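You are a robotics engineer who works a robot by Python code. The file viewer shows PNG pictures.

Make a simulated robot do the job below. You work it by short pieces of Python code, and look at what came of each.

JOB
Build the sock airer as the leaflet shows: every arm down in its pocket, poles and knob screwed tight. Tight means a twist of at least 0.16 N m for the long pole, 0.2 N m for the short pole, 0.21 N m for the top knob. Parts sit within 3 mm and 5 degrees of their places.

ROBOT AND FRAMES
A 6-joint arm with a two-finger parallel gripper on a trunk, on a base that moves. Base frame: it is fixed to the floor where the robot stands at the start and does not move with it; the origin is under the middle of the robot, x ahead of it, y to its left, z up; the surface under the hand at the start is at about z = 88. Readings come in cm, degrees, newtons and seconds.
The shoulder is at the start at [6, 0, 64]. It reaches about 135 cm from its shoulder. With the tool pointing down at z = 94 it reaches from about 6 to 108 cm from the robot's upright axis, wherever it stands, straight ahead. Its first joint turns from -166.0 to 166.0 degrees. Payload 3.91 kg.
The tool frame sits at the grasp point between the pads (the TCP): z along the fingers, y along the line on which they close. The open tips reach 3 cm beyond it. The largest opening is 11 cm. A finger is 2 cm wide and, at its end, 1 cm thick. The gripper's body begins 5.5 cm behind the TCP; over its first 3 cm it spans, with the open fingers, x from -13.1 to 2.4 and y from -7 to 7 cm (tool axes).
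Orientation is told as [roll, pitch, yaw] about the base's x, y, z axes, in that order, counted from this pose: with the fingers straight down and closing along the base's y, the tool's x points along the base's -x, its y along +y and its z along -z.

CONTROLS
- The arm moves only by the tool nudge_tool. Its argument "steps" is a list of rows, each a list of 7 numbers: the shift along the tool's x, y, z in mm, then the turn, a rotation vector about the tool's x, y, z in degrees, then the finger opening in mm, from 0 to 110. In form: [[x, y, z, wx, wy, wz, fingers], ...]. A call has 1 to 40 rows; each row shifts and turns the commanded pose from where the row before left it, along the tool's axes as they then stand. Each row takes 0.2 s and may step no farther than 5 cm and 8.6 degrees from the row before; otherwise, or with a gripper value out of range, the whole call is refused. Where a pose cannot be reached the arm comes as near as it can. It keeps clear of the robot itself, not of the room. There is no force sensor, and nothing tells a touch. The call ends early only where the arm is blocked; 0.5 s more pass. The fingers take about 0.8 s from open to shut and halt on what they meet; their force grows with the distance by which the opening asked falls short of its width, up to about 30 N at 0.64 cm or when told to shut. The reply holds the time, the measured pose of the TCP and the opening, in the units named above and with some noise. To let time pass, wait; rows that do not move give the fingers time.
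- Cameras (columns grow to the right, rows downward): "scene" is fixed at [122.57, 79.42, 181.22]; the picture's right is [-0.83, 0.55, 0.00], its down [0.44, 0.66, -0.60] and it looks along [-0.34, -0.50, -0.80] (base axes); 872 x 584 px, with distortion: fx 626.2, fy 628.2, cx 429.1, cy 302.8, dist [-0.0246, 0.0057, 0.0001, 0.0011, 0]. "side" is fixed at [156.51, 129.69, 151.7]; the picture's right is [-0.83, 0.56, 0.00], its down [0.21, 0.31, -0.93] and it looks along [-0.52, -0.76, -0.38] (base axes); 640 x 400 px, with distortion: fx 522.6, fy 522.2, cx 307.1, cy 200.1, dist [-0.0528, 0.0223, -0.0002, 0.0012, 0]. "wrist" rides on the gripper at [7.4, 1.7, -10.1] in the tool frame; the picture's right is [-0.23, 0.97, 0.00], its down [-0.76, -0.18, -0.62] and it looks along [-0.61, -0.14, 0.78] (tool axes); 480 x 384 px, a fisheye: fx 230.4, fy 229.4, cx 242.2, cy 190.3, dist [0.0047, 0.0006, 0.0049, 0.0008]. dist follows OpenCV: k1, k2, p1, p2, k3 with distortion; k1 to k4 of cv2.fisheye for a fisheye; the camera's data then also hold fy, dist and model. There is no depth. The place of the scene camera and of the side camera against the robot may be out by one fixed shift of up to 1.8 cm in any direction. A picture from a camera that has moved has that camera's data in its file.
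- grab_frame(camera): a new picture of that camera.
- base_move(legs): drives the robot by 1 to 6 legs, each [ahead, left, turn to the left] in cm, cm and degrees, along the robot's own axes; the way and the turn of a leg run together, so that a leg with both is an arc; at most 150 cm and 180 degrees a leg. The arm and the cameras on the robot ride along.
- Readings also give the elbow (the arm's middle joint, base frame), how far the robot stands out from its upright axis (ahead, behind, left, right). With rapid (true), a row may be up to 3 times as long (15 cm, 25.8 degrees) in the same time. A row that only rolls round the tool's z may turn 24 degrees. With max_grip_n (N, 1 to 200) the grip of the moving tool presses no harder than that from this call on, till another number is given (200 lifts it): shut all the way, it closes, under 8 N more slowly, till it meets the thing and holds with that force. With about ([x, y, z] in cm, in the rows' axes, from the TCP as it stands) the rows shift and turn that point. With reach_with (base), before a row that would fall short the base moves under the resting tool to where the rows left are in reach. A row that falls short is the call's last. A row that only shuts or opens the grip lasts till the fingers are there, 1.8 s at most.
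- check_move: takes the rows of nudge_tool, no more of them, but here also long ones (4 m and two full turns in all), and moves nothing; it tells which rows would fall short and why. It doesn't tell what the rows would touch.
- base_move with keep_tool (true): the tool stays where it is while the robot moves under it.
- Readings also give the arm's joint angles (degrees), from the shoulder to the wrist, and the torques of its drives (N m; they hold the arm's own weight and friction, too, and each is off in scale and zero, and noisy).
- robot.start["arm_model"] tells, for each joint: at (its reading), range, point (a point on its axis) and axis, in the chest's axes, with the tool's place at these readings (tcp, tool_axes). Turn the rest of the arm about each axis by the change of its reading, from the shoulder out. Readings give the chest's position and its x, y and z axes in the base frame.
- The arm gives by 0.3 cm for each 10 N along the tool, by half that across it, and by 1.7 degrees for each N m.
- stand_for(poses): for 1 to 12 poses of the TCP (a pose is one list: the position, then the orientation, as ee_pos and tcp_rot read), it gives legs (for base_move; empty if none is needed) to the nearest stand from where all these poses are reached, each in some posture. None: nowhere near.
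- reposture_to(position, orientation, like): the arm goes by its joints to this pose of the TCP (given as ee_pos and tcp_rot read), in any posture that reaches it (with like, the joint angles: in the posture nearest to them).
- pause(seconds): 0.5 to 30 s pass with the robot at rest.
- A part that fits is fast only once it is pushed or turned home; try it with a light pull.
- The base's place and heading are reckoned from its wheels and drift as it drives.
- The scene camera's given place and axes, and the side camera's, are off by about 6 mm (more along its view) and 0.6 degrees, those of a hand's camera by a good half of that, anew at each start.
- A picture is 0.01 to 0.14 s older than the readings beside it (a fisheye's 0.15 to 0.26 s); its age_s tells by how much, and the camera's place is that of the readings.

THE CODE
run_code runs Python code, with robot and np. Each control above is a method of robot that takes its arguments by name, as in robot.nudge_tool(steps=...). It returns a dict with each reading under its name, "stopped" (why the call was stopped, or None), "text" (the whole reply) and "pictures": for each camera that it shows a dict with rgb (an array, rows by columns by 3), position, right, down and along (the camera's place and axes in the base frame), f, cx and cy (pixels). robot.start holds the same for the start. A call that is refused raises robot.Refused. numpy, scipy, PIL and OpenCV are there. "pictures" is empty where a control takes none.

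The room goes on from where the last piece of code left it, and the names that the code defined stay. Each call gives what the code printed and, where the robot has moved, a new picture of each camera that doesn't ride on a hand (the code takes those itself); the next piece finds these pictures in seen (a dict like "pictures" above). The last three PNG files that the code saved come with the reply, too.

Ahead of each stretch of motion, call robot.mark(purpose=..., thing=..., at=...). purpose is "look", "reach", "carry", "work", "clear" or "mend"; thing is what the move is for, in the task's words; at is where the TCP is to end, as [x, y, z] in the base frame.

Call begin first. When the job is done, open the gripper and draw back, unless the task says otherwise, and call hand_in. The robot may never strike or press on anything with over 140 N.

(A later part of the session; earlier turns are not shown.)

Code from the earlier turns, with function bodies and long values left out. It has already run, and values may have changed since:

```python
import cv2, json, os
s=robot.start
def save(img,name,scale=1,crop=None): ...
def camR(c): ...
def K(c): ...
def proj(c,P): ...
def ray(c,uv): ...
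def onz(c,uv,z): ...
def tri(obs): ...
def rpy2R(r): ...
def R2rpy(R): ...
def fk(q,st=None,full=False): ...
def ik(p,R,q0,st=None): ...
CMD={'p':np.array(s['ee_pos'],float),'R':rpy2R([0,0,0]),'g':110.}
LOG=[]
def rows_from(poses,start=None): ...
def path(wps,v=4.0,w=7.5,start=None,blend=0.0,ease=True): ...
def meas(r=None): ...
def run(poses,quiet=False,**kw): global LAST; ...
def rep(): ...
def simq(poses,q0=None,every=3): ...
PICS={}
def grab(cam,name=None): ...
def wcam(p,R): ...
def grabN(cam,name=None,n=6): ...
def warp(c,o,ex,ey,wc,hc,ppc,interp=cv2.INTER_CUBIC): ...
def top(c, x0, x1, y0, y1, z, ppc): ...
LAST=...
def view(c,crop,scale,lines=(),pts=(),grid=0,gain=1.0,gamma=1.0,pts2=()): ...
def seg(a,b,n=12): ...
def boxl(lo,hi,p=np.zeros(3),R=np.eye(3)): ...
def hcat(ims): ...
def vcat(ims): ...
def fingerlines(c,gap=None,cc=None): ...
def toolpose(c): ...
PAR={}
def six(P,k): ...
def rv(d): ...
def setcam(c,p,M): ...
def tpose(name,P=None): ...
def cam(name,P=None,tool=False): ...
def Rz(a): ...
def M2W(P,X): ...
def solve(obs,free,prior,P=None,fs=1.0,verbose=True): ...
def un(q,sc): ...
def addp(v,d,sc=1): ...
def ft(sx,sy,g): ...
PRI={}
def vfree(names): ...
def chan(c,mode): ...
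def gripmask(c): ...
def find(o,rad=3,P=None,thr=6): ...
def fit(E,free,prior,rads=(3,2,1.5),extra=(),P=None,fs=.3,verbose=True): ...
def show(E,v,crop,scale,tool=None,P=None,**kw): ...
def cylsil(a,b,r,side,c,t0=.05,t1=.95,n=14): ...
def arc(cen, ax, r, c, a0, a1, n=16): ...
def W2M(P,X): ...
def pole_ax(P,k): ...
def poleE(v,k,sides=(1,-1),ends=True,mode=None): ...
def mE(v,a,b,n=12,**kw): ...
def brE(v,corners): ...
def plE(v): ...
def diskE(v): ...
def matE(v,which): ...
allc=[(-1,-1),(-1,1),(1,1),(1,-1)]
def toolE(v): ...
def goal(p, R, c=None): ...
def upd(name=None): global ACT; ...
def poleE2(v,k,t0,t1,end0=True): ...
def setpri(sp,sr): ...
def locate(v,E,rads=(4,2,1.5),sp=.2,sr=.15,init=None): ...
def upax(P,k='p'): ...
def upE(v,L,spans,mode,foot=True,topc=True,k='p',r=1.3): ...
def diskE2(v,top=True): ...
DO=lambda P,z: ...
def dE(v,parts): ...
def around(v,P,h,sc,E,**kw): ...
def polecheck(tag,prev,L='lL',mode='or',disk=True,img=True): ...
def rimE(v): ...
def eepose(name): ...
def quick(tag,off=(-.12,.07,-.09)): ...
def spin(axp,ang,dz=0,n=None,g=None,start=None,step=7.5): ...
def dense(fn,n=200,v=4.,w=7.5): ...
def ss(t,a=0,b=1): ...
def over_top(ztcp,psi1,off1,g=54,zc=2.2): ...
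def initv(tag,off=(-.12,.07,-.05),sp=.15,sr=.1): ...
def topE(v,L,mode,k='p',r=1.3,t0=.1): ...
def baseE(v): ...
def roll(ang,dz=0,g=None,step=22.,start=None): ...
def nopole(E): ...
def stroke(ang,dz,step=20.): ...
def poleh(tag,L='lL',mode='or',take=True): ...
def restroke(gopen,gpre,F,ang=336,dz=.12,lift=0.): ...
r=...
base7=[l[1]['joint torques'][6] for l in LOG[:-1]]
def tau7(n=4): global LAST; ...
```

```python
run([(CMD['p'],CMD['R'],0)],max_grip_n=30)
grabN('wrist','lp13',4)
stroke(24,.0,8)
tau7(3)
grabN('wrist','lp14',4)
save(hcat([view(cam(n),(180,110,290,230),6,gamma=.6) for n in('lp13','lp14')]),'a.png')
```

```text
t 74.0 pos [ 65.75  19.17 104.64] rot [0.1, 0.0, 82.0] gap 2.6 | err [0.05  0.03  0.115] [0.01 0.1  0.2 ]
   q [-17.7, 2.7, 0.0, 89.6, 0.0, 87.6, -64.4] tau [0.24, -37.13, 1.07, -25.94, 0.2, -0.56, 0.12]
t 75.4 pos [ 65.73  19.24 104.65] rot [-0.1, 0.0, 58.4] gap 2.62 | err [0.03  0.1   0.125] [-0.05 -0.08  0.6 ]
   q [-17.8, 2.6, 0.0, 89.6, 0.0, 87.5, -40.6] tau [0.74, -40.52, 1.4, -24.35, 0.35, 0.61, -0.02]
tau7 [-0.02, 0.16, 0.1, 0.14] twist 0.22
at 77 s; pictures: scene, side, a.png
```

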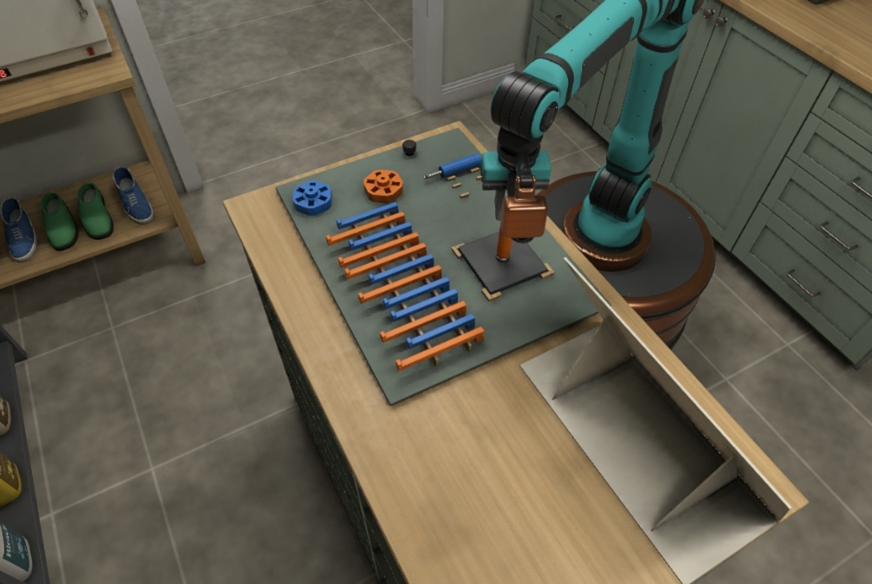

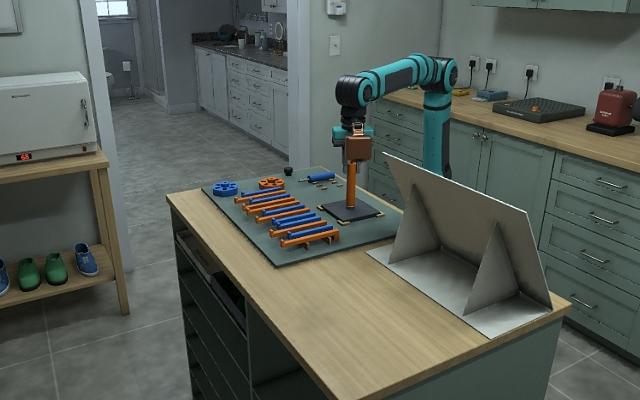

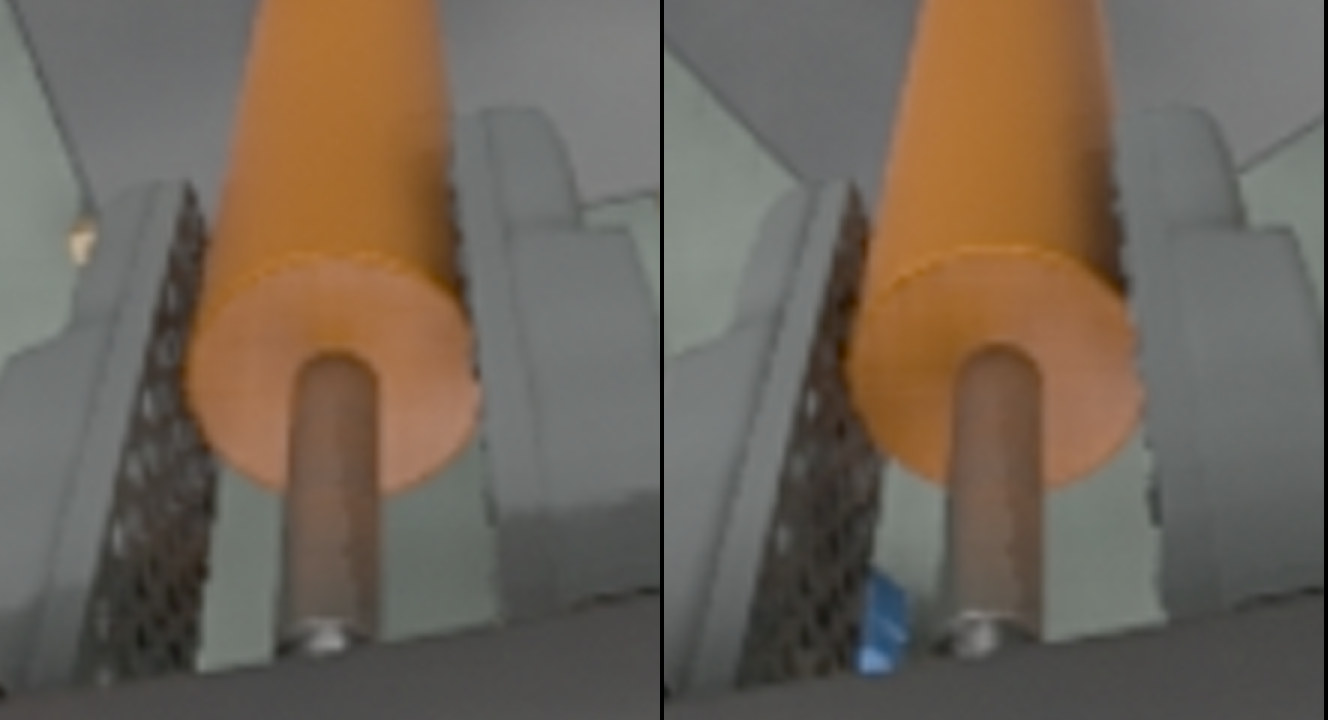

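```python
stroke(24,.0,8)
tau7(5)
print(LAST['joint angles'],LAST['tcp_rot'],R2rpy(CMD['R']))
```

```text
t 78.0 pos [ 65.54  19.12 104.69] rot [0.0, 0.0, 34.7] gap 2.63 | err [-0.16  -0.02   0.165] [-0.  -0.   0.9]
   q [-17.8, 2.7, 0.0, 89.5, 0.0, 87.7, -16.8] tau [1.11, -36.55, 1.65, -26.79, -0.07, -0.92, 0.07]
tau7 [0.07, 0.16, 0.08, 0.2, 0.13, 0.12] twist 0.25
[-17.8, 2.7, 0.0, 89.5, 0.0, 87.7, -16.7] [0.1, 0.1, 34.4] [ 0.   0.  33.8]
at 81 s; pictures: scene, side
```

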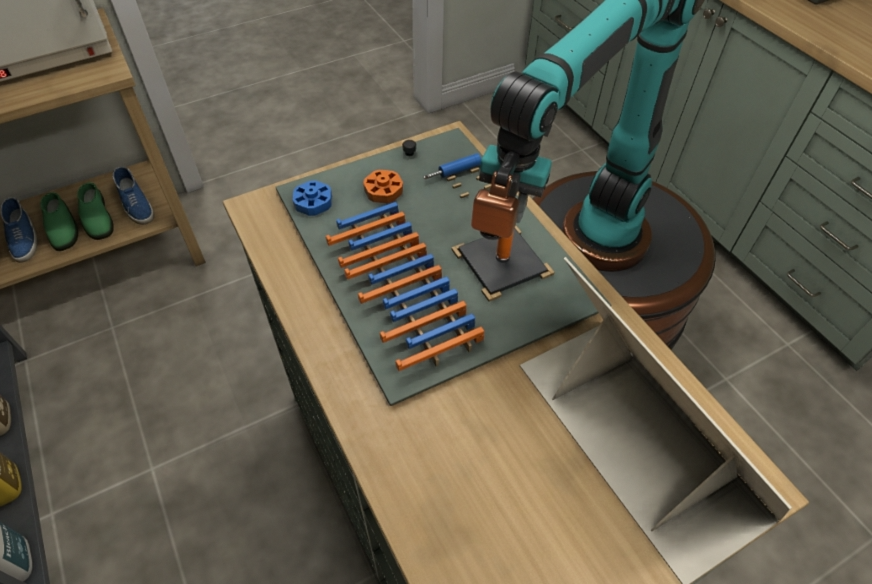

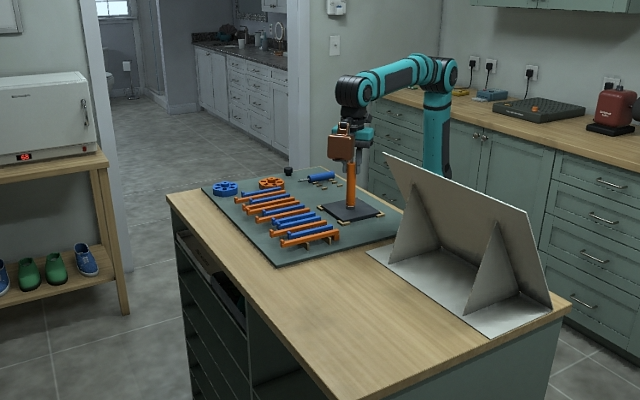

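```python
grabN('wrist','lp15',4)
sc=cam('S1');w10=cam('lp10');w0=cam('W0')
H0,e=tri([(sc,(383,178.2)),(w10,un((259,665),3)),(w0,un((331,408),2))]);print('boss top',H0,e)
robot.mark(purpose='clear',thing='long pole',at=[65.5,19.1,113])
run([(CMD['p'],CMD['R'],42)],quiet=True)
ph=np.array([H0[0],H0[1],H0[2]+6.5])
robot.mark(purpose='reach',thing='orange hub',at=[round(H0[0],1),round(H0[1],1),round(H0[2]+2,1)])
run(path([(CMD['p']+[0,0,9.5],CMD['R'],46),(np.array([69,9,113.]),rpy2R([0,0,31]),46),(ph+[.1,0,-.2],rpy2R([0,0,25]),46)],blend=1.2))
grabN('wrist','oh1',8);initv('oh1',(0,0,0))
save(view(cam('oh1'),(0,0,480,250),3.1),'a.png')
```

```text
boss top [ 74.286 -11.223  92.646] [0.19888386848161924, 0.09010721409676954, 0.3070664458266853]
t 84.3 pos [ 74.15 -11.45  99.26] rot [0.1, -0.1, 25.1] gap 4.6 | err [-0.236 -0.227  0.314] [ 0.13 -0.05  0.1 ]
   q [9.5, 8.9, 0.0, 87.8, 0.1, 83.1, -34.6] tau [0.42, -46.94, 1.21, -25.65, 0.12, -0.45, -0.31]
at 84 s; pictures: scene, side, a.png
```

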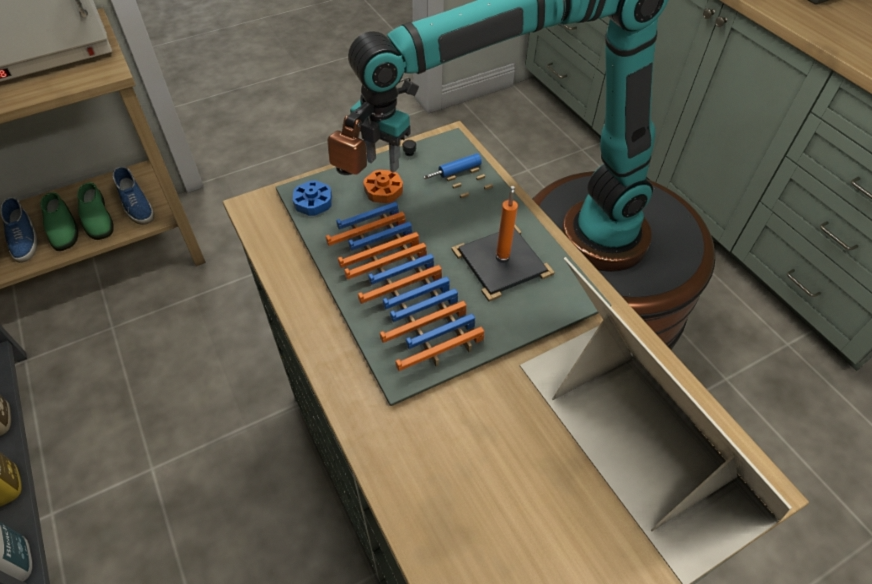

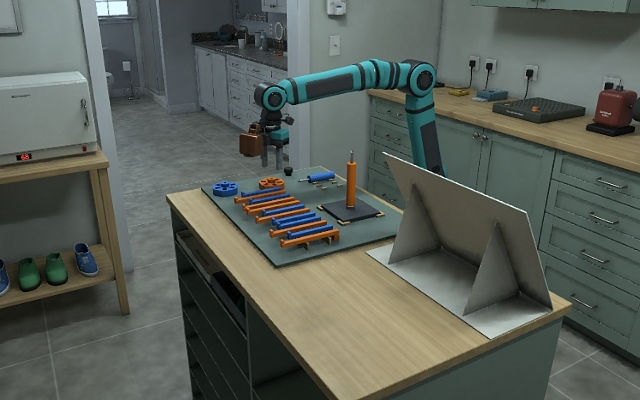

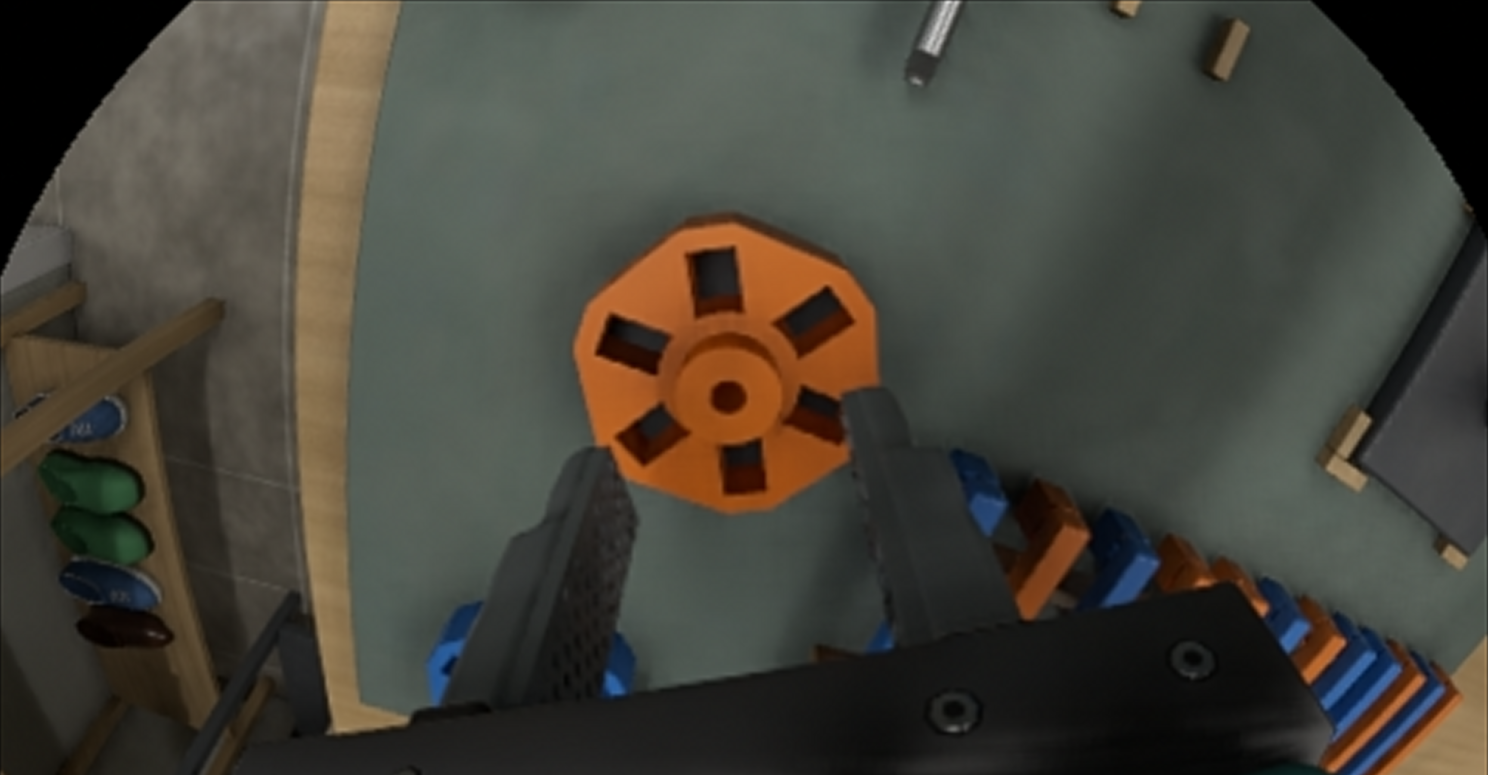

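```python
PAR.update(hx=H0[0],hy=H0[1],hz=91.4,hyaw=24.,ha=0.,hbb=0.,r0=1.8,r1=3.4,hw=.6,Ro=4.1,wo=.7,rb=1.25,hbz=1.25,rh=.42,ht=2.)
def hubT(P,k='h'):
    return np.array([P[k+'x'],P[k+'y'],P[k+'z']]),rv([-P.get(k+'bb',0),P.get(k+'a',0),0])@Rz(P[k+'yaw'])
def H2W(P,X,j=0,k='h'):
    p,R=hubT(P,k);return np.atleast_2d(X)@(R@Rz(60*j)).T+p
def hidden_by_cyl(X,cp,a,r,z0,z1):
    d=X-cp;out=np.zeros(len(X),bool)
    for z in np.linspace(z0,z1,max(4,int((z1-z0)/.4))):
        t=(z-cp[2])/d[:,2];Q=cp+d*t[:,None]
        out|=(np.linalg.norm(Q[:,:2]-a[:2],axis=1)<r)&(t<.999)&(t>0)
    return out
def hubE(v,mode='R',k='h',pockets=range(6),outer=range(6),boss=True,hole=True,stud=0.,occ=None,n=5,tool=False,foot=False):
    E=[];c0=cam(v,tool=tool);cm='or' if mode=='R' else 'bl'
    def vis(X,uv,c):
        p,R=hubT(PAR,k);ok=~hidden_by_cyl(X,c['position'],p,PAR['rb']+.18,p[2]+.02,p[2]+PAR['hbz'])
        if stud:ok&=~hidden_by_cyl(X,c['position'],p,.55,p[2],p[2]+PAR['hbz']+stud)
        if occ:ok&=~occ(X,uv,c)
        return ok
    def vis2(X,uv,c):
        p,R=hubT(PAR,k);ok=np.ones(len(X),bool)
        if stud:ok&=~hidden_by_cyl(X,c['position'],p,.55,p[2]+PAR['hbz']+.02,p[2]+PAR['hbz']+stud)
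        if occ:ok&=~occ(X,uv,c)
        return ok
    def add(f,name,md,vs=vis,**kw):E.append(dict(v=v,f=f,name=name,mode=md,vis=vs,**kw))
    for j in pockets:
        for sy in(1,-1):add(lambda P,j=j,sy=sy:H2W(P,seg((P['r0']+.22,sy*P['hw'],0),(P['r1']-.22,sy*P['hw'],0),n),j,k),'pside',mode)
        for rr in('r0','r1'):add(lambda P,j=j,rr=rr:H2W(P,seg((P[rr],-P['hw']+.2,0),(P[rr],P['hw']-.2,0),n-1),j,k),'p'+rr,mode)
    for j in outer:
        for kind in(0,1):
            def ends(P,kind=kind):
                if kind==0:return np.array([P['Ro'],-P['wo'],0]),np.array([P['Ro'],P['wo'],0])
                return np.array([P['Ro'],P['wo'],0]),Rz(60)@np.array([P['Ro'],-P['wo'],0])
            a,b=ends(PAR);mid=H2W(PAR,(a+b)/2,j,k)[0];nrm=hubT(PAR,k)[1]@Rz(60*j+30*kind)[:,0]
            dd=(c0['position']-mid)@nrm/np.linalg.norm(c0['position']-mid)
            def f(P,j=j,ends=ends,kind=kind,dz=0):
                a,b=ends(P);return H2W(P,seg(a+(b-a)*.15,a+(b-a)*.85,4 if kind==0 else 7)+[0,0,dz],j,k)
            if dd<0:add(f,'out',cm)
            elif dd>.2:
                add(f,'outn',mode,w=.2)
                if foot:add(lambda P,f=f:f(P,dz=-P['ht']),'outf',cm,w=.3)
    if boss:add(lambda P,c:arc(H2W(P,(0,0,P['hbz']),0,k)[0],hubT(P,k)[1][:,2],P['rb'],c,-55,55,10),'boss',mode,vis2,sil=1)
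    if hole:add(lambda P,c:arc(H2W(P,(0,0,P['hbz']),0,k)[0],hubT(P,k)[1][:,2],P['rh'],c,-170,170,14),'hole',mode,vis2,sil=1)
    return E
c=cam('oh1');Q=onz(c,un([(686,252),(736,246),(743,312),(697,314),(690,224),(737,221),(573,350),(587,305),(729,512),(768,511)],3.1),91.4)
print(((Q-[PAR['hx'],PAR['hy'],0])@Rz(24))[:,:2].round(2).tolist(),onz(c,un([(728,397)],3.1),92.65))
HS='r0 r1 hw Ro wo rb hbz rh'.split()
EH=hubE('oh1',foot=False)+matE('oh1',['y0'])+brE('oh1',[(1,-1)])
fit([o for o in EH if o['name'] in('out','pside','hole','maty0','br')],['hx','hy','hyaw','Ro','wo','hw']+[f'v_oh1_{i}' for i in range(6)],PRI,rads=(5,3))
EH+=hubE('lp10',foot=True,boss=False)+hubE('W0',foot=True,boss=False)+hubE('S1',foot=True,boss=False,n=4)+hubE('lp11',foot=True,boss=False,hole=False)
use=fit(EH,['hx','hy','hz','hyaw','ht']+HS+[f'v_oh1_{i}' for i in range(6)],PRI,rads=(3,2,1.5))
print(six(PAR,'v_oh1_'))
save(hcat([around('oh1',hubT(PAR)[0],56,7.5,EH),vcat([around('lp10',hubT(PAR)[0],28,7.5,EH),around('S1',hubT(PAR)[0],26,8,EH)])]),'a.png')
```

```text
[[-3.68, -0.63], [-3.54, 0.59], [-1.8, 0.37], [-2.02, -0.77], [-4.35, -0.36], [-4.16, 0.76], [-1.88, -4.19], [-2.98, -3.44], [4.04, -1.37], [4.25, -0.24]] [[ 74.382 -11.607  92.65 ]]
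hx=74.736(0.09) hy=-11.544(0.08) hyaw=18.438(0.27) Ro=4.146(0.05) wo=0.682(0.07) hw=0.619(0.01)
n 127 mad 0.1 rms 0.31
hx=74.289(0.02) hy=-11.444(0.03) hz=91.374(0.03) hyaw=18.684(0.22) ht=2.063(0.07) r0=1.883(0.02) r1=3.575(0.02) hw=0.618(0.01) Ro=4.194(0.03) wo=0.640(0.06) rb=1.340(0.03) hbz=1.198(0.04) rh=0.433(0.02)
n 655 mad 0.13 rms 0.25
[-0.134  0.158  0.028 -0.     0.042  0.15 ]
at 84 s; pictures: a.png
```

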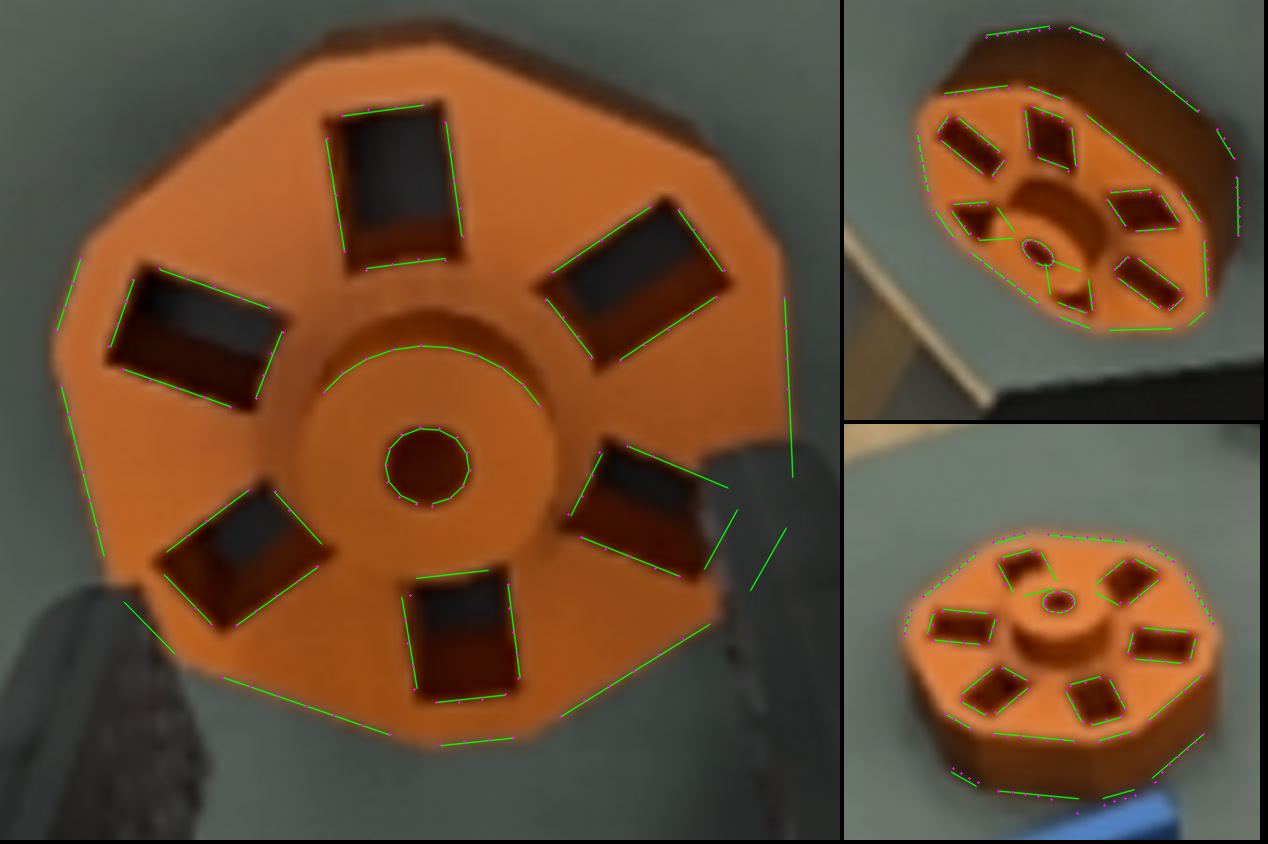

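```python
upd('oh1')
Rg=rpy2R([0,0,PAR['hyaw']]);pg=hubT(PAR)[0]+[0,0,3.2]
def goal(p,R):
    pa,Ra=ACT
    return np.array(p)-(pa-CMD['p']),CMD['R']@Ra.T@R
def goalw(p,R):
    # offsets kept in world axes (for moves with a large turn)
    pa,Ra=ACT
    return np.array(p)-(pa-CMD['p']),R
p,R=goalw(pg,Rg)
run(path([(p+[0,0,.08],R,36)],v=2.5))
grabN('wrist','oh2',4);fr=initv('oh2',six(PAR,'v_oh1_')[:3])
E=hubE('oh2')+matE('oh2',['y0']);fit(E,fr,PRI,rads=(4,2,1.5));upd('oh2');print('tcp - wanted',ACT[0]-pg,R2rpy(ACT[1]))
d=pg-ACT[0];d=np.where(abs(d)>.07,d,0)
if np.abs(d).max()>0:run([(CMD['p']+d,CMD['R'],32)],quiet=True)
run([(CMD['p'],CMD['R'],0)],max_grip_n=200)
grabN('wrist','oh3',4)
if 2.3<LAST['finger_gap']<2.8:
    robot.mark(purpose='carry',thing='orange hub',at=[65.5,19.1,109.7])
    Rp=rpy2R([0,0,PAR['th']]);pp=np.array([65.5,19.1,114.6])-[-.12,-.02,.25]
    run(path([(CMD['p']+[0,0,7],CMD['R'],0),(np.array([68.5,8,115.]),rpy2R([0,0,0]),0),(pp+[0,0,.3],Rp,0),(pp,Rp,0)],blend=1.2))
    grabN('wrist','oh4',8);grabN('scene','S_oh4',6);grabN('side','D_oh4',6);initv('oh4',(-.05,0,0))
    save(view(cam('oh4'),(0,0,480,250),3.1),'a.png')
    save(hcat([around('S_oh4',[65.5,19.1,108],45,7,[]),around('D_oh4',[65.5,19.1,108],30,10.5,[])]),'b.png')
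```

```text
t 86.1 pos [ 74.56 -11.35  94.47] rot [0.4, 0.1, 18.7] gap 3.54 | err [-0.098  0.026  0.158] [0.35 0.22 0.02]
   q [9.5, 9.7, 0.0, 91.8, 0.2, 78.5, -28.2] tau [-0.55, -49.68, 1.52, -25.89, -0.04, -0.46, -0.19]

n 115 mad 0.15 rms 0.25
tcp - wanted [ 0.132  0.03  -0.021] [ 0.325  0.115 18.678]
t 87.4 pos [ 74.45 -11.52  94.64] rot [0.1, 0.0, 18.8] gap 2.54 | err [-0.077 -0.144  0.328] [0.09 0.03 0.12]
   q [9.6, 9.6, 0.0, 91.9, 0.1, 78.3, -28.3] tau [-0.56, -48.79, 1.58, -26.97, 0.16, -0.29, -0.1]
t 91.0 pos [ 65.37  19.27 114.33] rot [0.0, 0.3, -6.4] gap 2.53 | err [-0.25  0.15 -0.02] [0.03 0.3  0.06]
   q [-17.9, 3.9, 0.0, 78.0, 0.1, 98.2, 24.3] tau [-0.17, -39.99, 1.12, -25.84, -0.15, -0.59, -0.23]
at 91 s; pictures: scene, side, a.png, b.png
```

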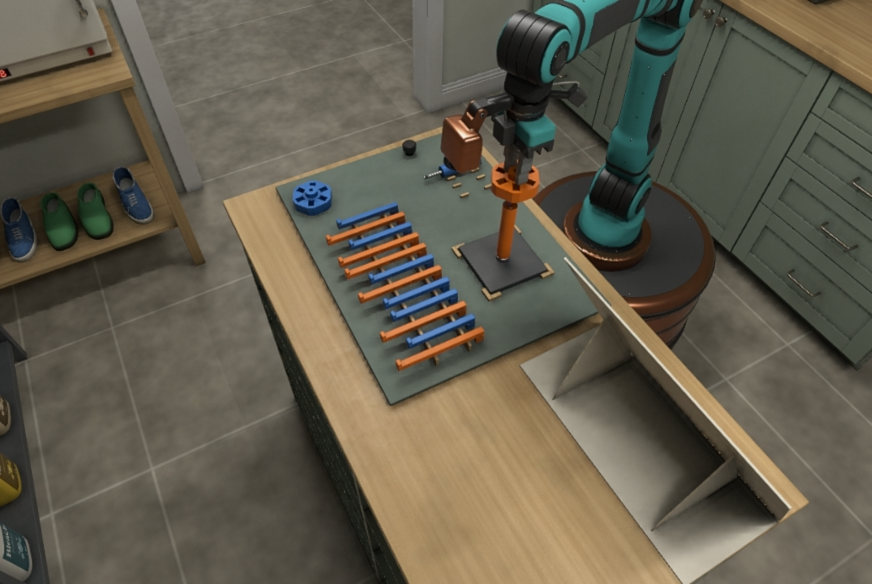

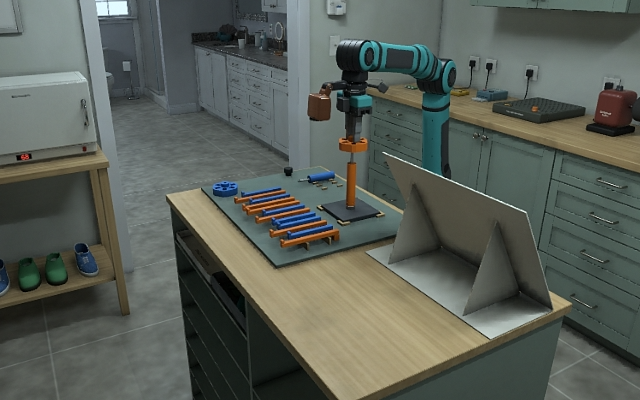

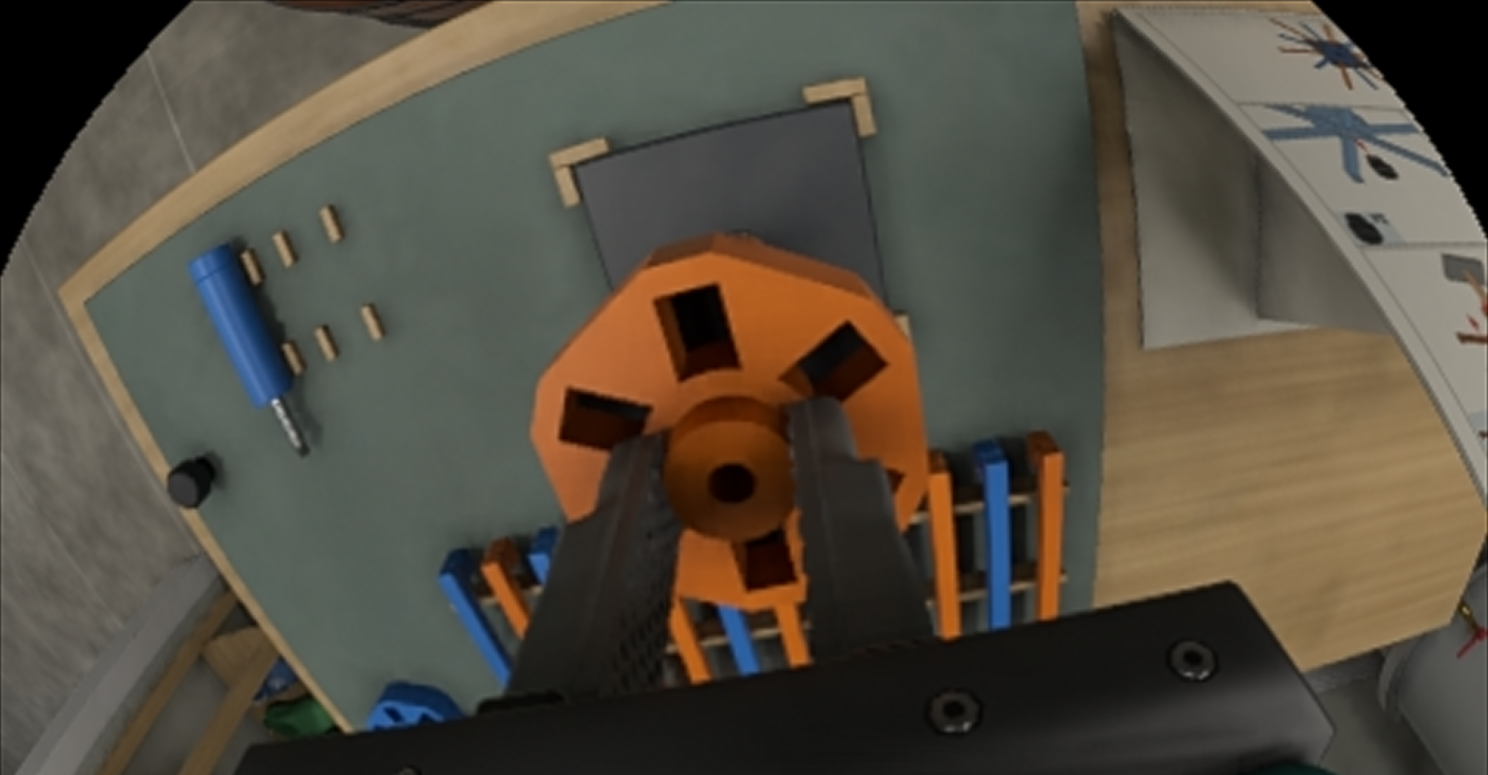

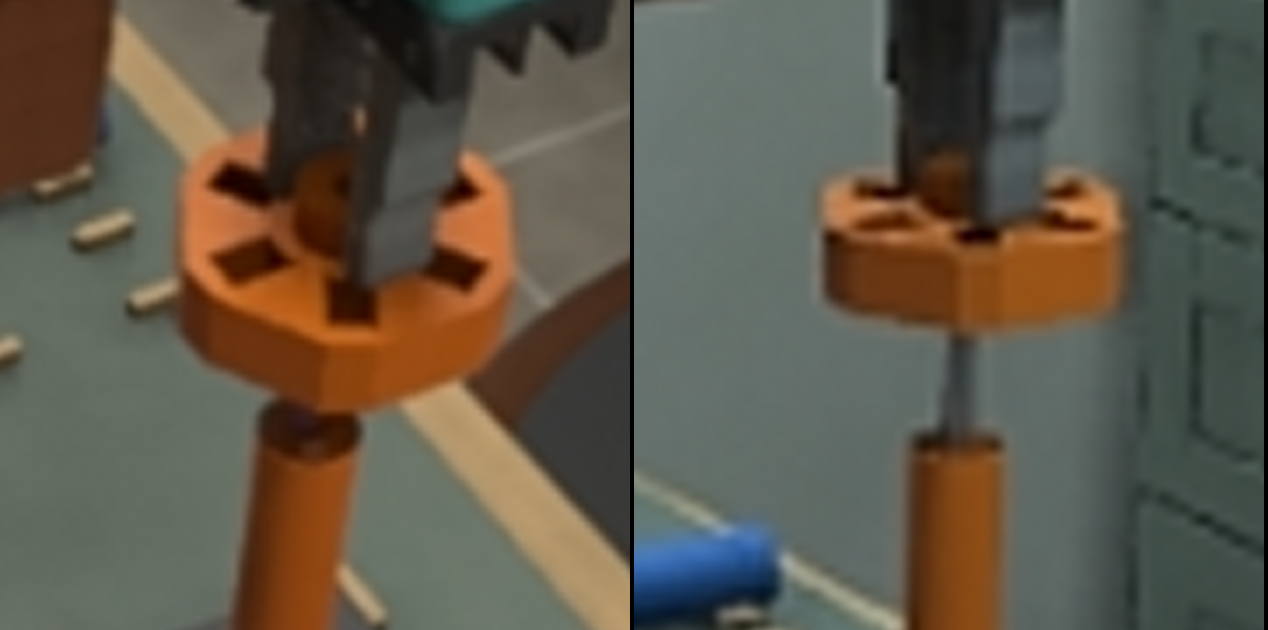

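```python
def envE(v,extra=()):
    return brE(v,[(-1,-1),(-1,1)])+matE(v,['x0','y0','y1'])+poleE(v,'k')
fr4=initv('oh4',(-.05,0,0));fr15=initv('lp15',(-.05,0,0))
Eenv=envE('oh4');fit(Eenv,fr4,PRI,rads=(4,2,1.5))
p,R=tpose('oh4');PAR.update(hx=p[0],hy=p[1],hz=p[2]-3.25,hyaw=-6.5,pz=91.68)
def fingocc(tag):
    def occ(X,uv,c):
        p,R=tpose(tag);h=PICS[tag]['gap']/2;m=np.zeros(c['rgb'].shape[:2],np.uint8)
        for sg in(1,-1):
            Y=np.concatenate(boxl((-1.25,h-.15,-6),(1.25,h+1.9,3.15)))*[1,sg,1]@R.T+p
            cv2.fillConvexPoly(m,cv2.convexHull(np.round(proj(c,Y)).astype(np.int32)),1)
        return m[uv[:,1].round().astype(int).clip(0,m.shape[0]-1),uv[:,0].round().astype(int).clip(0,m.shape[1]-1)]>0
    return occ
Eh=hubE('oh4',outer=[2,3,4])
fit(Eh,['hx','hy','hz','hyaw'],PRI,rads=(4,2,1.5))
Eh+=hubE('S_oh4',boss=False,hole=False,occ=fingocc('oh4'),foot=True,n=4)+hubE('D_oh4',pockets=[],boss=False,hole=False,occ=fingocc('oh4'),foot=True,n=4)
E15=topE('lp15','lL','or')+brE('lp15',allc)+matE('lp15',['x0','y1'])
sp3=[(s_,(.05,.9)) for s_ in(1,-1)]
Epo=upE('S_oh4','lL',sp3,'or',topc=False,foot=False)+upE('D_oh4','lL',sp3,'or',topc=False,foot=False)
PRI.update(ha=(0,.5),hbb=(0,.5),pa=(0,.15),pb=(0,.15))
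fit(E15,fr15,PRI,rads=(4,2),verbose=False)
use=fit(Eh+Eenv+E15+Epo,['hx','hy','hz','hyaw','ha','hbb','px','py','pz','pa','pb']+fr4+fr15,PRI,rads=(3,2,1.5))
print(six(PAR,'v_oh4_'),six(PAR,'v_lp15_'))
a,u=upax(PAR);tip=a+u*(PAR['lL']+4.2);hb=H2W(PAR,(0,0,-2.0))[0];print('stud tip',tip,'hole bottom',hb,'diff',hb-tip)
p,R=tpose('oh4');print('hub in tool',R.T@(hubT(PAR)[0]-p))
print({v:np.round([np.median(np.abs(np.concatenate([o['res'] for o in use if o['v']==v])))],2)[0] for v in['oh4','S_oh4','D_oh4','lp15']})
# plate yaw
PAR.update(pth=0.,pdx=0.,pdy=0.)
def plE2(v,sides):
    return [dict(v=v,name='pl',thr=3,f=lambda P,sx=sx,sy=sy:M2W(P,seg((sx*P['hp']-sy*4,sy*P['hp']-sx*4,P['zp']),(sx*P['hp']+sy*4,sy*P['hp']+sx*4,P['zp']),14)@Rz(P['pth']).T+[P['pdx'],P['pdy'],0])) for sx,sy in sides]
Epl=plE2('oh4',[(-1,0)])+nopole(plE2('lp15',[(-1,0),(0,1),(0,-1),(1,0)]))+nopole(plE2('S_oh4',[(-1,0),(0,-1)]))
fit(Epl,['pth','pdx','pdy'],PRI,rads=(3,2,1.5))
save(hcat([around('S_oh4',[65.5,19.1,108],40,7,Eh+Epo),around('oh4',hubT(PAR)[0],80,3.5,Eh)]),'b.png')
```

```text
n 131 mad 0.11 rms 0.3
hx=65.403(0.02) hy=19.321(0.02) hz=111.291(0.05) hyaw=-6.057(0.27)
n 79 mad 0.12 rms 0.2
hx=65.393(0.03) hy=19.336(0.03) hz=111.281(0.04) hyaw=-6.021(0.28) ha=0.096(0.37) hbb=-0.048(0.36) px=65.407(0.06) py=19.091(0.05) pz=91.908(0.15) pa=-0.014(0.14) pb=0.012(0.14)
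n 507 mad 0.13 rms 0.27
[ 0.068  0.069  0.035  0.032 -0.026  0.053] [-0.044  0.002  0.041  0.025  0.007  0.073]
stud tip [ 65.403  19.095 108.947] hole bottom [ 65.39   19.337 109.281] diff [-0.013  0.242  0.334]
hub in tool [ 0.031 -0.01   3.084]
{'oh4': np.float64(0.12), 'S_oh4': np.float64(0.12), 'D_oh4': np.float64(0.2), 'lp15': np.float64(0.15)}
pth=-0.694(0.38) pdx=-0.109(0.02) pdy=0.076(0.02)
n 80 mad 0.27 rms 0.4
at 91 s; pictures: b.png
```

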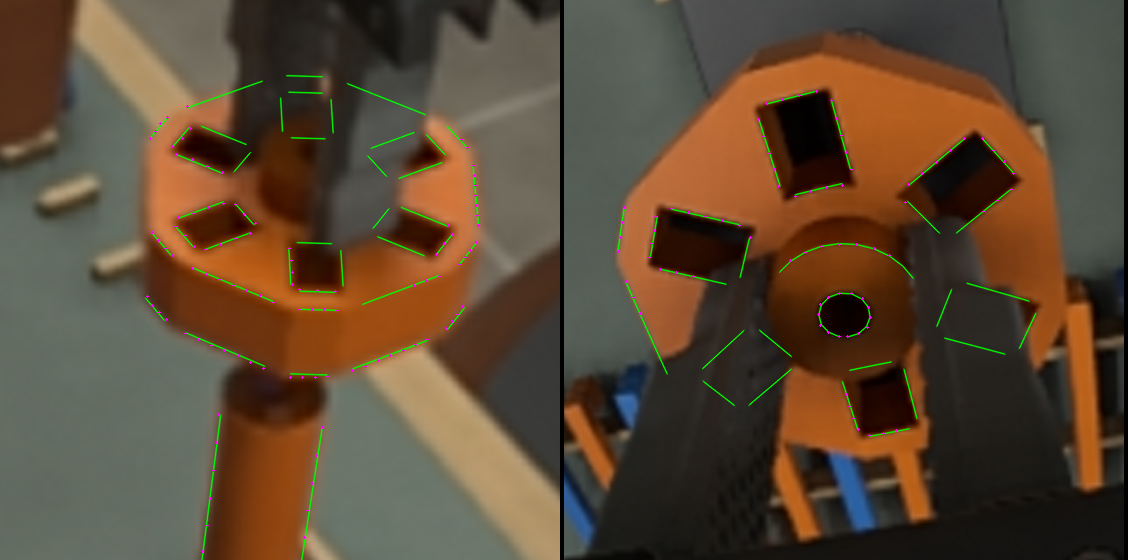

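```python
frs=[];Ex=[]
for t in('lp13','lp14'):
    f_=initv(t,(-.05,0,0));frs+=f_
    E=topE(t,'lL','or')+brE(t,allc)+matE(t,['x0','y1']);fit(E,f_,PRI,rads=(4,2),verbose=False);Ex+=E
PRI['pz']=(91.72,.08)
Epo=upE('S_oh4','lL',sp3,'or',topc=False)+upE('D_oh4','lL',sp3,'or',topc=False)
use=fit(Eh+Eenv+E15+Ex+Epo,['hx','hy','hz','hyaw','ha','hbb','px','py','pz','pa','pb']+fr4+fr15+frs,PRI,rads=(2,1.5))
del PRI['pz']
for t in('lp13','lp14','lp15'):
    p,R=tpose(t);print(t,six(PAR,f'v_{t}_'),R.T@(upax(PAR)[0]+upax(PAR)[1]*PAR['lL']-p))
a,u=upax(PAR);tip=a+u*(PAR['lL']+4.2);hb=H2W(PAR,(0,0,-2.0))[0];print('stud tip',tip,'hole bottom',hb,'diff',hb-tip)
print([(o['v'],o['name'],round(float(np.median(o['res'])),1)) for o in use if abs(np.median(o['res']))>.4])
```

```text
hx=65.393(0.03) hy=19.336(0.03) hz=111.281(0.04) hyaw=-6.021(0.28) ha=0.096(0.37) hbb=-0.048(0.36) px=65.506(0.03) py=19.119(0.03) pz=91.755(0.05) pa=-0.098(0.13) pb=0.065(0.13)
n 669 mad 0.14 rms 0.3
lp13 [-0.231 -0.059  0.015 -0.023 -0.026  0.069] [-0.018  0.037  0.061]
lp14 [-0.203 -0.089  0.042 -0.012  0.046  0.054] [0.024 0.024 0.098]
lp15 [-0.04   0.005  0.033  0.03   0.011  0.076] [0.016 0.022 0.129]
stud tip [ 65.477  19.138 108.794] hole bottom [ 65.39   19.337 109.281] diff [-0.087  0.199  0.487]
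[('oh4', 'pr0', 0.6), ('S_oh4', 'outf', -0.4), ('D_oh4', 'outn', 0.9), ('D_oh4', 'outn', 1.1), ('lp15', 'side', 0.4), ('lp15', 'top', -0.9), ('lp13', 'br', 0.5), ('lp14', 'top', -0.5), ('D_oh4', 'side', -0.4)]
at 91 s; pictures: none, as the robot has not moved
```

```python
p,R=tpose('oh4');HIN=R.T@(hubT(PAR)[0]-p)
p0=CMD['p'].copy();d=np.array([.09,-.2,0])
run([(p0+d+[0,0,z],CMD['R'],0) for z in(-.1,-.3,-.55,-.8,-.95)])
def hubcheck(tag,env=None,off=(0,0,0)):
    grabN('wrist',tag,5);fr=initv(tag,off)
    E=(env or envE)(tag);fit(E,fr,PRI,rads=(4,2,1.5),verbose=False);upd(tag)
    p,R=ACT;h=p+R@HIN;PAR.update(hx=h[0],hy=h[1],hz=h[2]);a,u=upax(PAR);top_=a+u*PAR['lL']
    print('hub bottom - pole top',h-[0,0,2]-top_,six(PAR,f'v_{tag}_')[:3])
hubcheck('oh5')
```

```text
t 92.2 pos [ 65.65  18.76 113.99] rot [0.1, 0.1, -6.4] gap 2.53 | err [-0.06 -0.16  0.59] [0.11 0.09 0.06]
   q [-17.5, 3.7, 0.0, 78.6, 0.2, 97.5, 24.0] tau [0.28, -30.9, 1.1, -17.96, -0.17, -0.28, -0.15]
hub bottom - pole top [-0.019 -0.29   4.394] [-0.148  0.075  0.082]
at 92 s; pictures: scene, side
```

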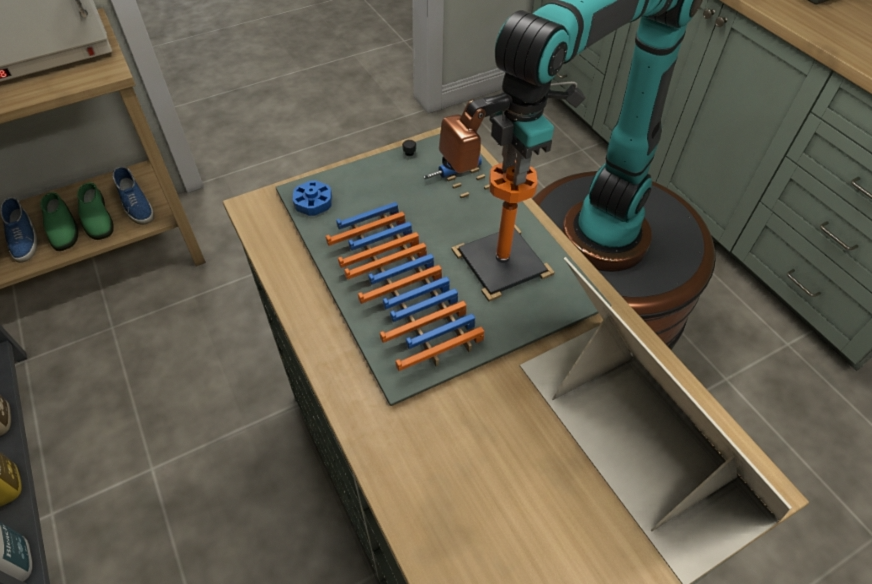

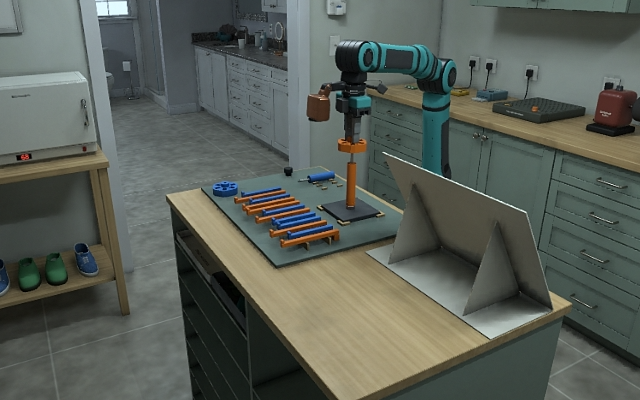

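```python
p0=CMD['p'].copy()
run([(p0+[0,.03,.2],CMD['R'],0)]+[(p0+[.01,y,.2],CMD['R'],0) for y in(.09,.15,.2,.25,.28)])
hubcheck('oh6')
```

```text
t 93.4 pos [ 65.59  18.85 114.04] rot [0.1, 0.1, -6.4] gap 2.53 | err [-0.13 -0.35  0.44] [0.11 0.09 0.06]
   q [-17.7, 3.9, 0.0, 78.4, 0.0, 97.7, 24.1] tau [-3.13, -33.34, 0.68, -22.17, 0.45, -0.8, -0.04]
hub bottom - pole top [ 0.004 -0.233  4.394] [-0.063  0.053  0.032]
at 93 s; pictures: scene, side
```

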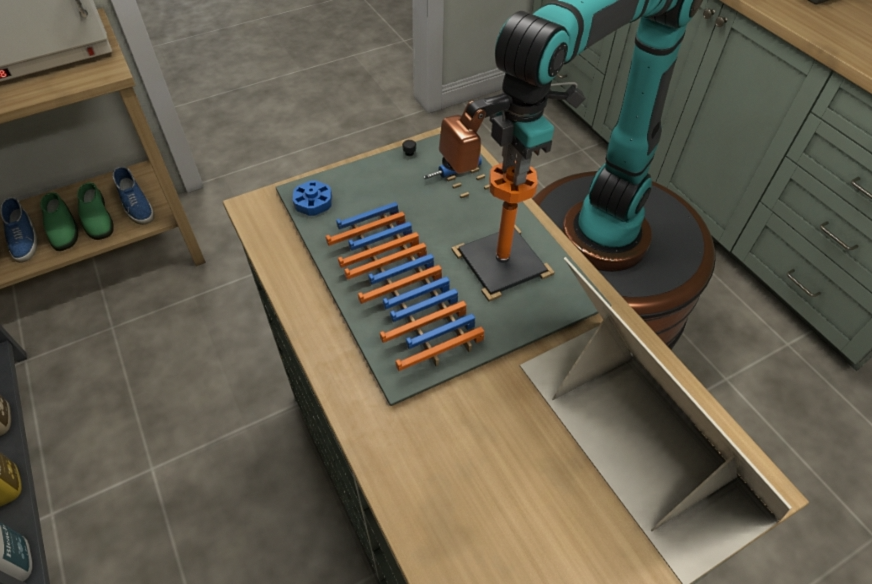

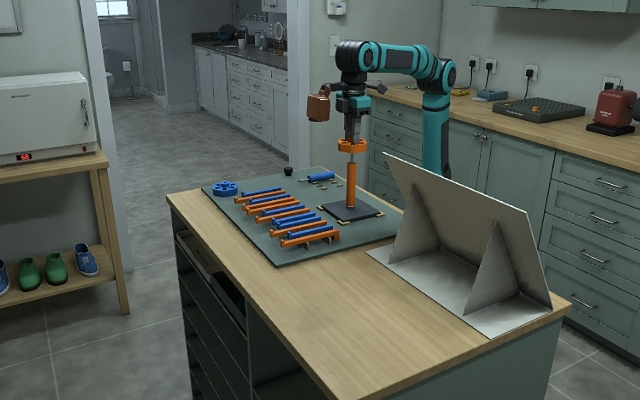

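```python
grabN('scene','S_oh6',8);grabN('side','D_oh6',8)
Q=dict(PAR)
E=upE('S_oh6','lL',sp3,'or',topc=False)+upE('D_oh6','lL',sp3,'or',topc=False)
E0=upE('S_oh4','lL',sp3,'or',topc=False)+upE('D_oh4','lL',sp3,'or',topc=False)
for EE in(E0,E):
    Q=dict(PAR);fit(EE,['py','pb'],{},P=Q)
Q=dict(PAR);fit(hubE('S_oh6',boss=False,hole=False,occ=fingocc('oh6'),foot=True,n=4),['hx','hy'],{},P=Q);print(PAR['hx'],PAR['hy'])
q=np.array(s['joint angles'],float);prev=None
for cm,r in LOG:
    qq,e=ik(cm['p'],cm['R'],r['joint angles'],s)
    d=np.array(r['joint angles'])-qq
    print(r['t'],(np.array(r['ee_pos'])-cm['p']).round(2),'dq',d[[0,1,3,4,5,6]].round(2),'move',None if prev is None else (qq-prev)[[0,1,3]].round(1),r['joint torques'][0]);prev=qq
```

```text
py=19.163(0.08) pb=0.003(0.69)
n 66 mad 0.15 rms 0.23
py=19.161(0.08) pb=0.099(0.69)
n 66 mad 0.15 rms 0.23
hx=65.478(0.04) hy=19.023(0.04)
n 96 mad 0.17 rms 0.22
65.48761678064389 18.900237437839394
4.2 [-0.28 -0.14  0.08] dq [-0.25 -0.76  0.58 -0.17  0.02  0.06] move None -0.26
5.5 [-0.29 -0.03  0.36] dq [-0.14 -0.53  0.   -0.08  0.34 -0.3 ] move [ 9.  -3.8  4.3] -1.09
8.8 [-0.04 -0.24  0.34] dq [ 0.19 -0.53 -0.03  0.1   0.36 -0.09] move [31.2 -2.  13.5] -1.26
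12.8 [ 0.15 -0.32  0.22] dq [ 0.4  -0.16 -0.37 -0.2   0.43 -0.66] move [21.3 -1.4  5.1] -0.32
14.1 [-0.07 -0.23  0.11] dq [ 0.34 -0.42 -0.07 -0.06  0.16 -0.18] move [-0.   0.3  4.3] 0.03
14.8 [ 0.1  -0.29  0.1 ] dq [ 0.35 -0.33 -0.17 -0.03  0.25 -0.19] move [ 0.1  0.  -0. ] 0.28
15.4 [ 0.11 -0.25  0.09] dq [ 0.25 -0.33 -0.17 -0.03  0.25 -0.19] move [-0.  0. -0.] -0.85
19.0 [-0.16 -0.14  0.42] dq [-0.1  -0.61 -0.25  0.43  0.11 -0.88] move [-37.5  -7.8  14.5] -1.0
20.1 [ 0.03 -0.05  0.23] dq [ 0.01 -0.48 -0.07  0.21  0.02 -0.64] move [0.4 0.5 0.6] 0.32
20.8 [ 0.03 -0.05  0.66] dq [-0.03 -0.53 -0.3  -0.19  0.23 -0.51] move [-0.1  0.   0.4] -1.74
22.9 [-0.13  0.    0.12] dq [-0.05 -0.53  0.01  0.2   0.19 -0.48] move [ -2.5  12.4 -13.6] -0.61
23.5 [-0.14  0.    0.39] dq [-0.05 -0.52 -0.09 -0.09  0.3  -0.65] move [-0.   0.1  0.2] -1.54
24.0 [-0.14  0.    0.17] dq [-0.05 -0.45  0.07 -0.2   0.31 -0.33] move [ 0.  -0.1 -0.2] -2.25
24.8 [-0.19 -0.01  0.03] dq [-0.05 -0.55  0.17  0.    0.21 -0.03] move [-0.  0.  0.] -0.01
28.0 [-0.1   0.1   0.22] dq [ 0.02 -0.48 -0.   -0.   -0.01 -0.02] move [ 19.3  -2.8 -19.1] -0.17
30.5 [-0.09 -0.07  0.14] dq [ 0.11 -0.59  0.21 -0.   -0.11 -0.31] move [ 0.  0. -0.] -0.45
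31.4 [-0.13 -0.12  0.23] dq [ 0.13 -0.58  0.09 -0.   -0.01 -0.23] move [ 0.2 -0.   0. ] 0.1
32.2 [-0.23  0.05  0.23] dq [ 0.03 -0.48 -0.01 -0.    0.19 -0.23] move [ 0.  0. -0.] 0.03
34.7 [-0.16 -0.05  0.42] dq [ 0.03 -0.26 -0.34  0.1   0.7  -0.04] move [-0.  -0.   0.2] -2.58
37.2 [-0.08 -0.02  0.28] dq [ 0.04 -0.37 -0.16 -0.1   0.43  0.06] move [-0.  0.  0.] 0.65
42.0 [ 0.04 -0.06  0.27] dq [ 0.13 -0.37 -0.15  0.2   0.32 -0.33] move [ 0.   0.  -0.1] -0.75
45.8 [ 0.03 -0.05  0.32] dq [-0.06 -0.37 -0.18 -0.1   0.25  0.46] move [-0.  -0.   0.1] -1.15
50.5 [-0.17 -0.08  0.12] dq [ 0.13 -0.57  0.12  0.2   0.15 -0.13] move [ 0.  0. -0.] -0.2
54.2 [-0.12 -0.07  0.15] dq [ 0.04 -0.36 -0.01 -0.1   0.28 -0.04] move [-0.  -0.   0.1] 0.78
59.0 [-0.07  0.01  0.16] dq [ 0.03 -0.46 -0.01 -0.1   0.18 -0.03] move [ 0.  0. -0.] -2.17
61.3 [-0.08 -0.02  0.28] dq [ 0.03 -0.25 -0.19  0.1   0.44  0.16] move [-0.  -0.   0.1] 0.46
63.6 [-0.14 -0.03  0.25] dq [-0.06 -0.46  0.06 -0.2   0.1  -0.04] move [-0.   0.   0.1] -1.75
68.5 [0.07 0.05 0.09] dq [ 0.03 -0.36 -0.04 -0.    0.2  -0.33] move [ 0. -0.  0.] 0.42
70.0 [0.04 0.04 0.12] dq [ 0.03 -0.45 -0.08 -0.    0.33 -0.53] move [ 0. -0.  0.] -0.03
71.9 [0.04 0.03 0.12] dq [ 0.03 -0.45 -0.08 -0.    0.33 -0.33] move [-0. -0.  0.] -1.99
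74.0 [0.05 0.03 0.12] dq [ 0.13 -0.35 -0.08 -0.    0.33 -0.43] move [-0.  0.  0.] 0.24
75.4 [0.03 0.1  0.13] dq [ 0.03 -0.45 -0.08 -0.    0.23 -0.63] move [-0. -0.  0.] 0.74
78.0 [-0.16 -0.02  0.17] dq [ 0.03 -0.35 -0.18 -0.    0.43 -0.83] move [-0. -0.  0.] 1.11
81.1 [-0.01 -0.04  0.21] dq [ 0.03 -0.25 -0.18 -0.    0.53 -0.23] move [-0. -0. -0.] -0.28
84.3 [-0.24 -0.23  0.31] dq [ 0.21 -0.62  0.07  0.1   0.35 -0.31] move [27.1  6.5 -2. ] 0.42
86.1 [-0.1   0.03  0.16] dq [ 0.12 -0.48  0.06  0.2   0.43 -0.14] move [0.1 0.7 4. ] -0.55
86.8 [-0.1  -0.15  0.29] dq [ 0.2  -0.56  0.1   0.1   0.16 -0.22] move [ 0.  -0.1  0.2] 0.06
87.4 [-0.08 -0.14  0.33] dq [ 0.2  -0.46 -0.    0.1   0.26 -0.22] move [ 0. -0.  0.] -0.56
91.0 [-0.25  0.15 -0.02] dq [-0.06 -0.33  0.03  0.1   0.4  -0.01] move [-27.2  -5.8 -13.9] -0.17
92.2 [-0.06 -0.16  0.59] dq [ 0.14 -0.35 -0.6   0.2   0.75 -0.11] move [ 0.2 -0.2  1.2] 0.28
93.4 [-0.13 -0.35  0.44] dq [ 0.18 -0.28 -0.42 -0.    0.71 -0.25] move [-0.2  0.1 -0.4] -3.13
at 93 s; pictures: none, as the robot has not moved
```

```python
p0=CMD['p'].copy()
run([(p0+[0,0,.12],CMD['R'],0),(p0+[0,0,.22],CMD['R'],0),(p0+[0,0,.22],CMD['R'],0)])
hubcheck('oh7')
grabN('scene','S_oh7',8);Q=dict(PAR);fit(hubE('S_oh7',boss=False,hole=False,occ=fingocc('oh7'),foot=True,n=4),['hx','hy'],{},P=Q)
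```

```text
t 94.4 pos [ 65.61  19.23 114.01] rot [0.2, 0.1, -6.4] gap 2.53 | err [-0.11  0.03  0.19] [0.21 0.08 0.06]
   q [-17.8, 3.9, 0.0, 78.4, 0.1, 97.6, 24.2] tau [-0.22, -39.53, 1.2, -25.77, -0.2, -0.3, -0.07]
hub bottom - pole top [ 0.011 -0.03   4.336] [-0.078 -0.129  0.004]
hx=65.480(0.04) hy=19.236(0.04)
n 95 mad 0.15 rms 0.24
at 94 s; pictures: scene, side
```

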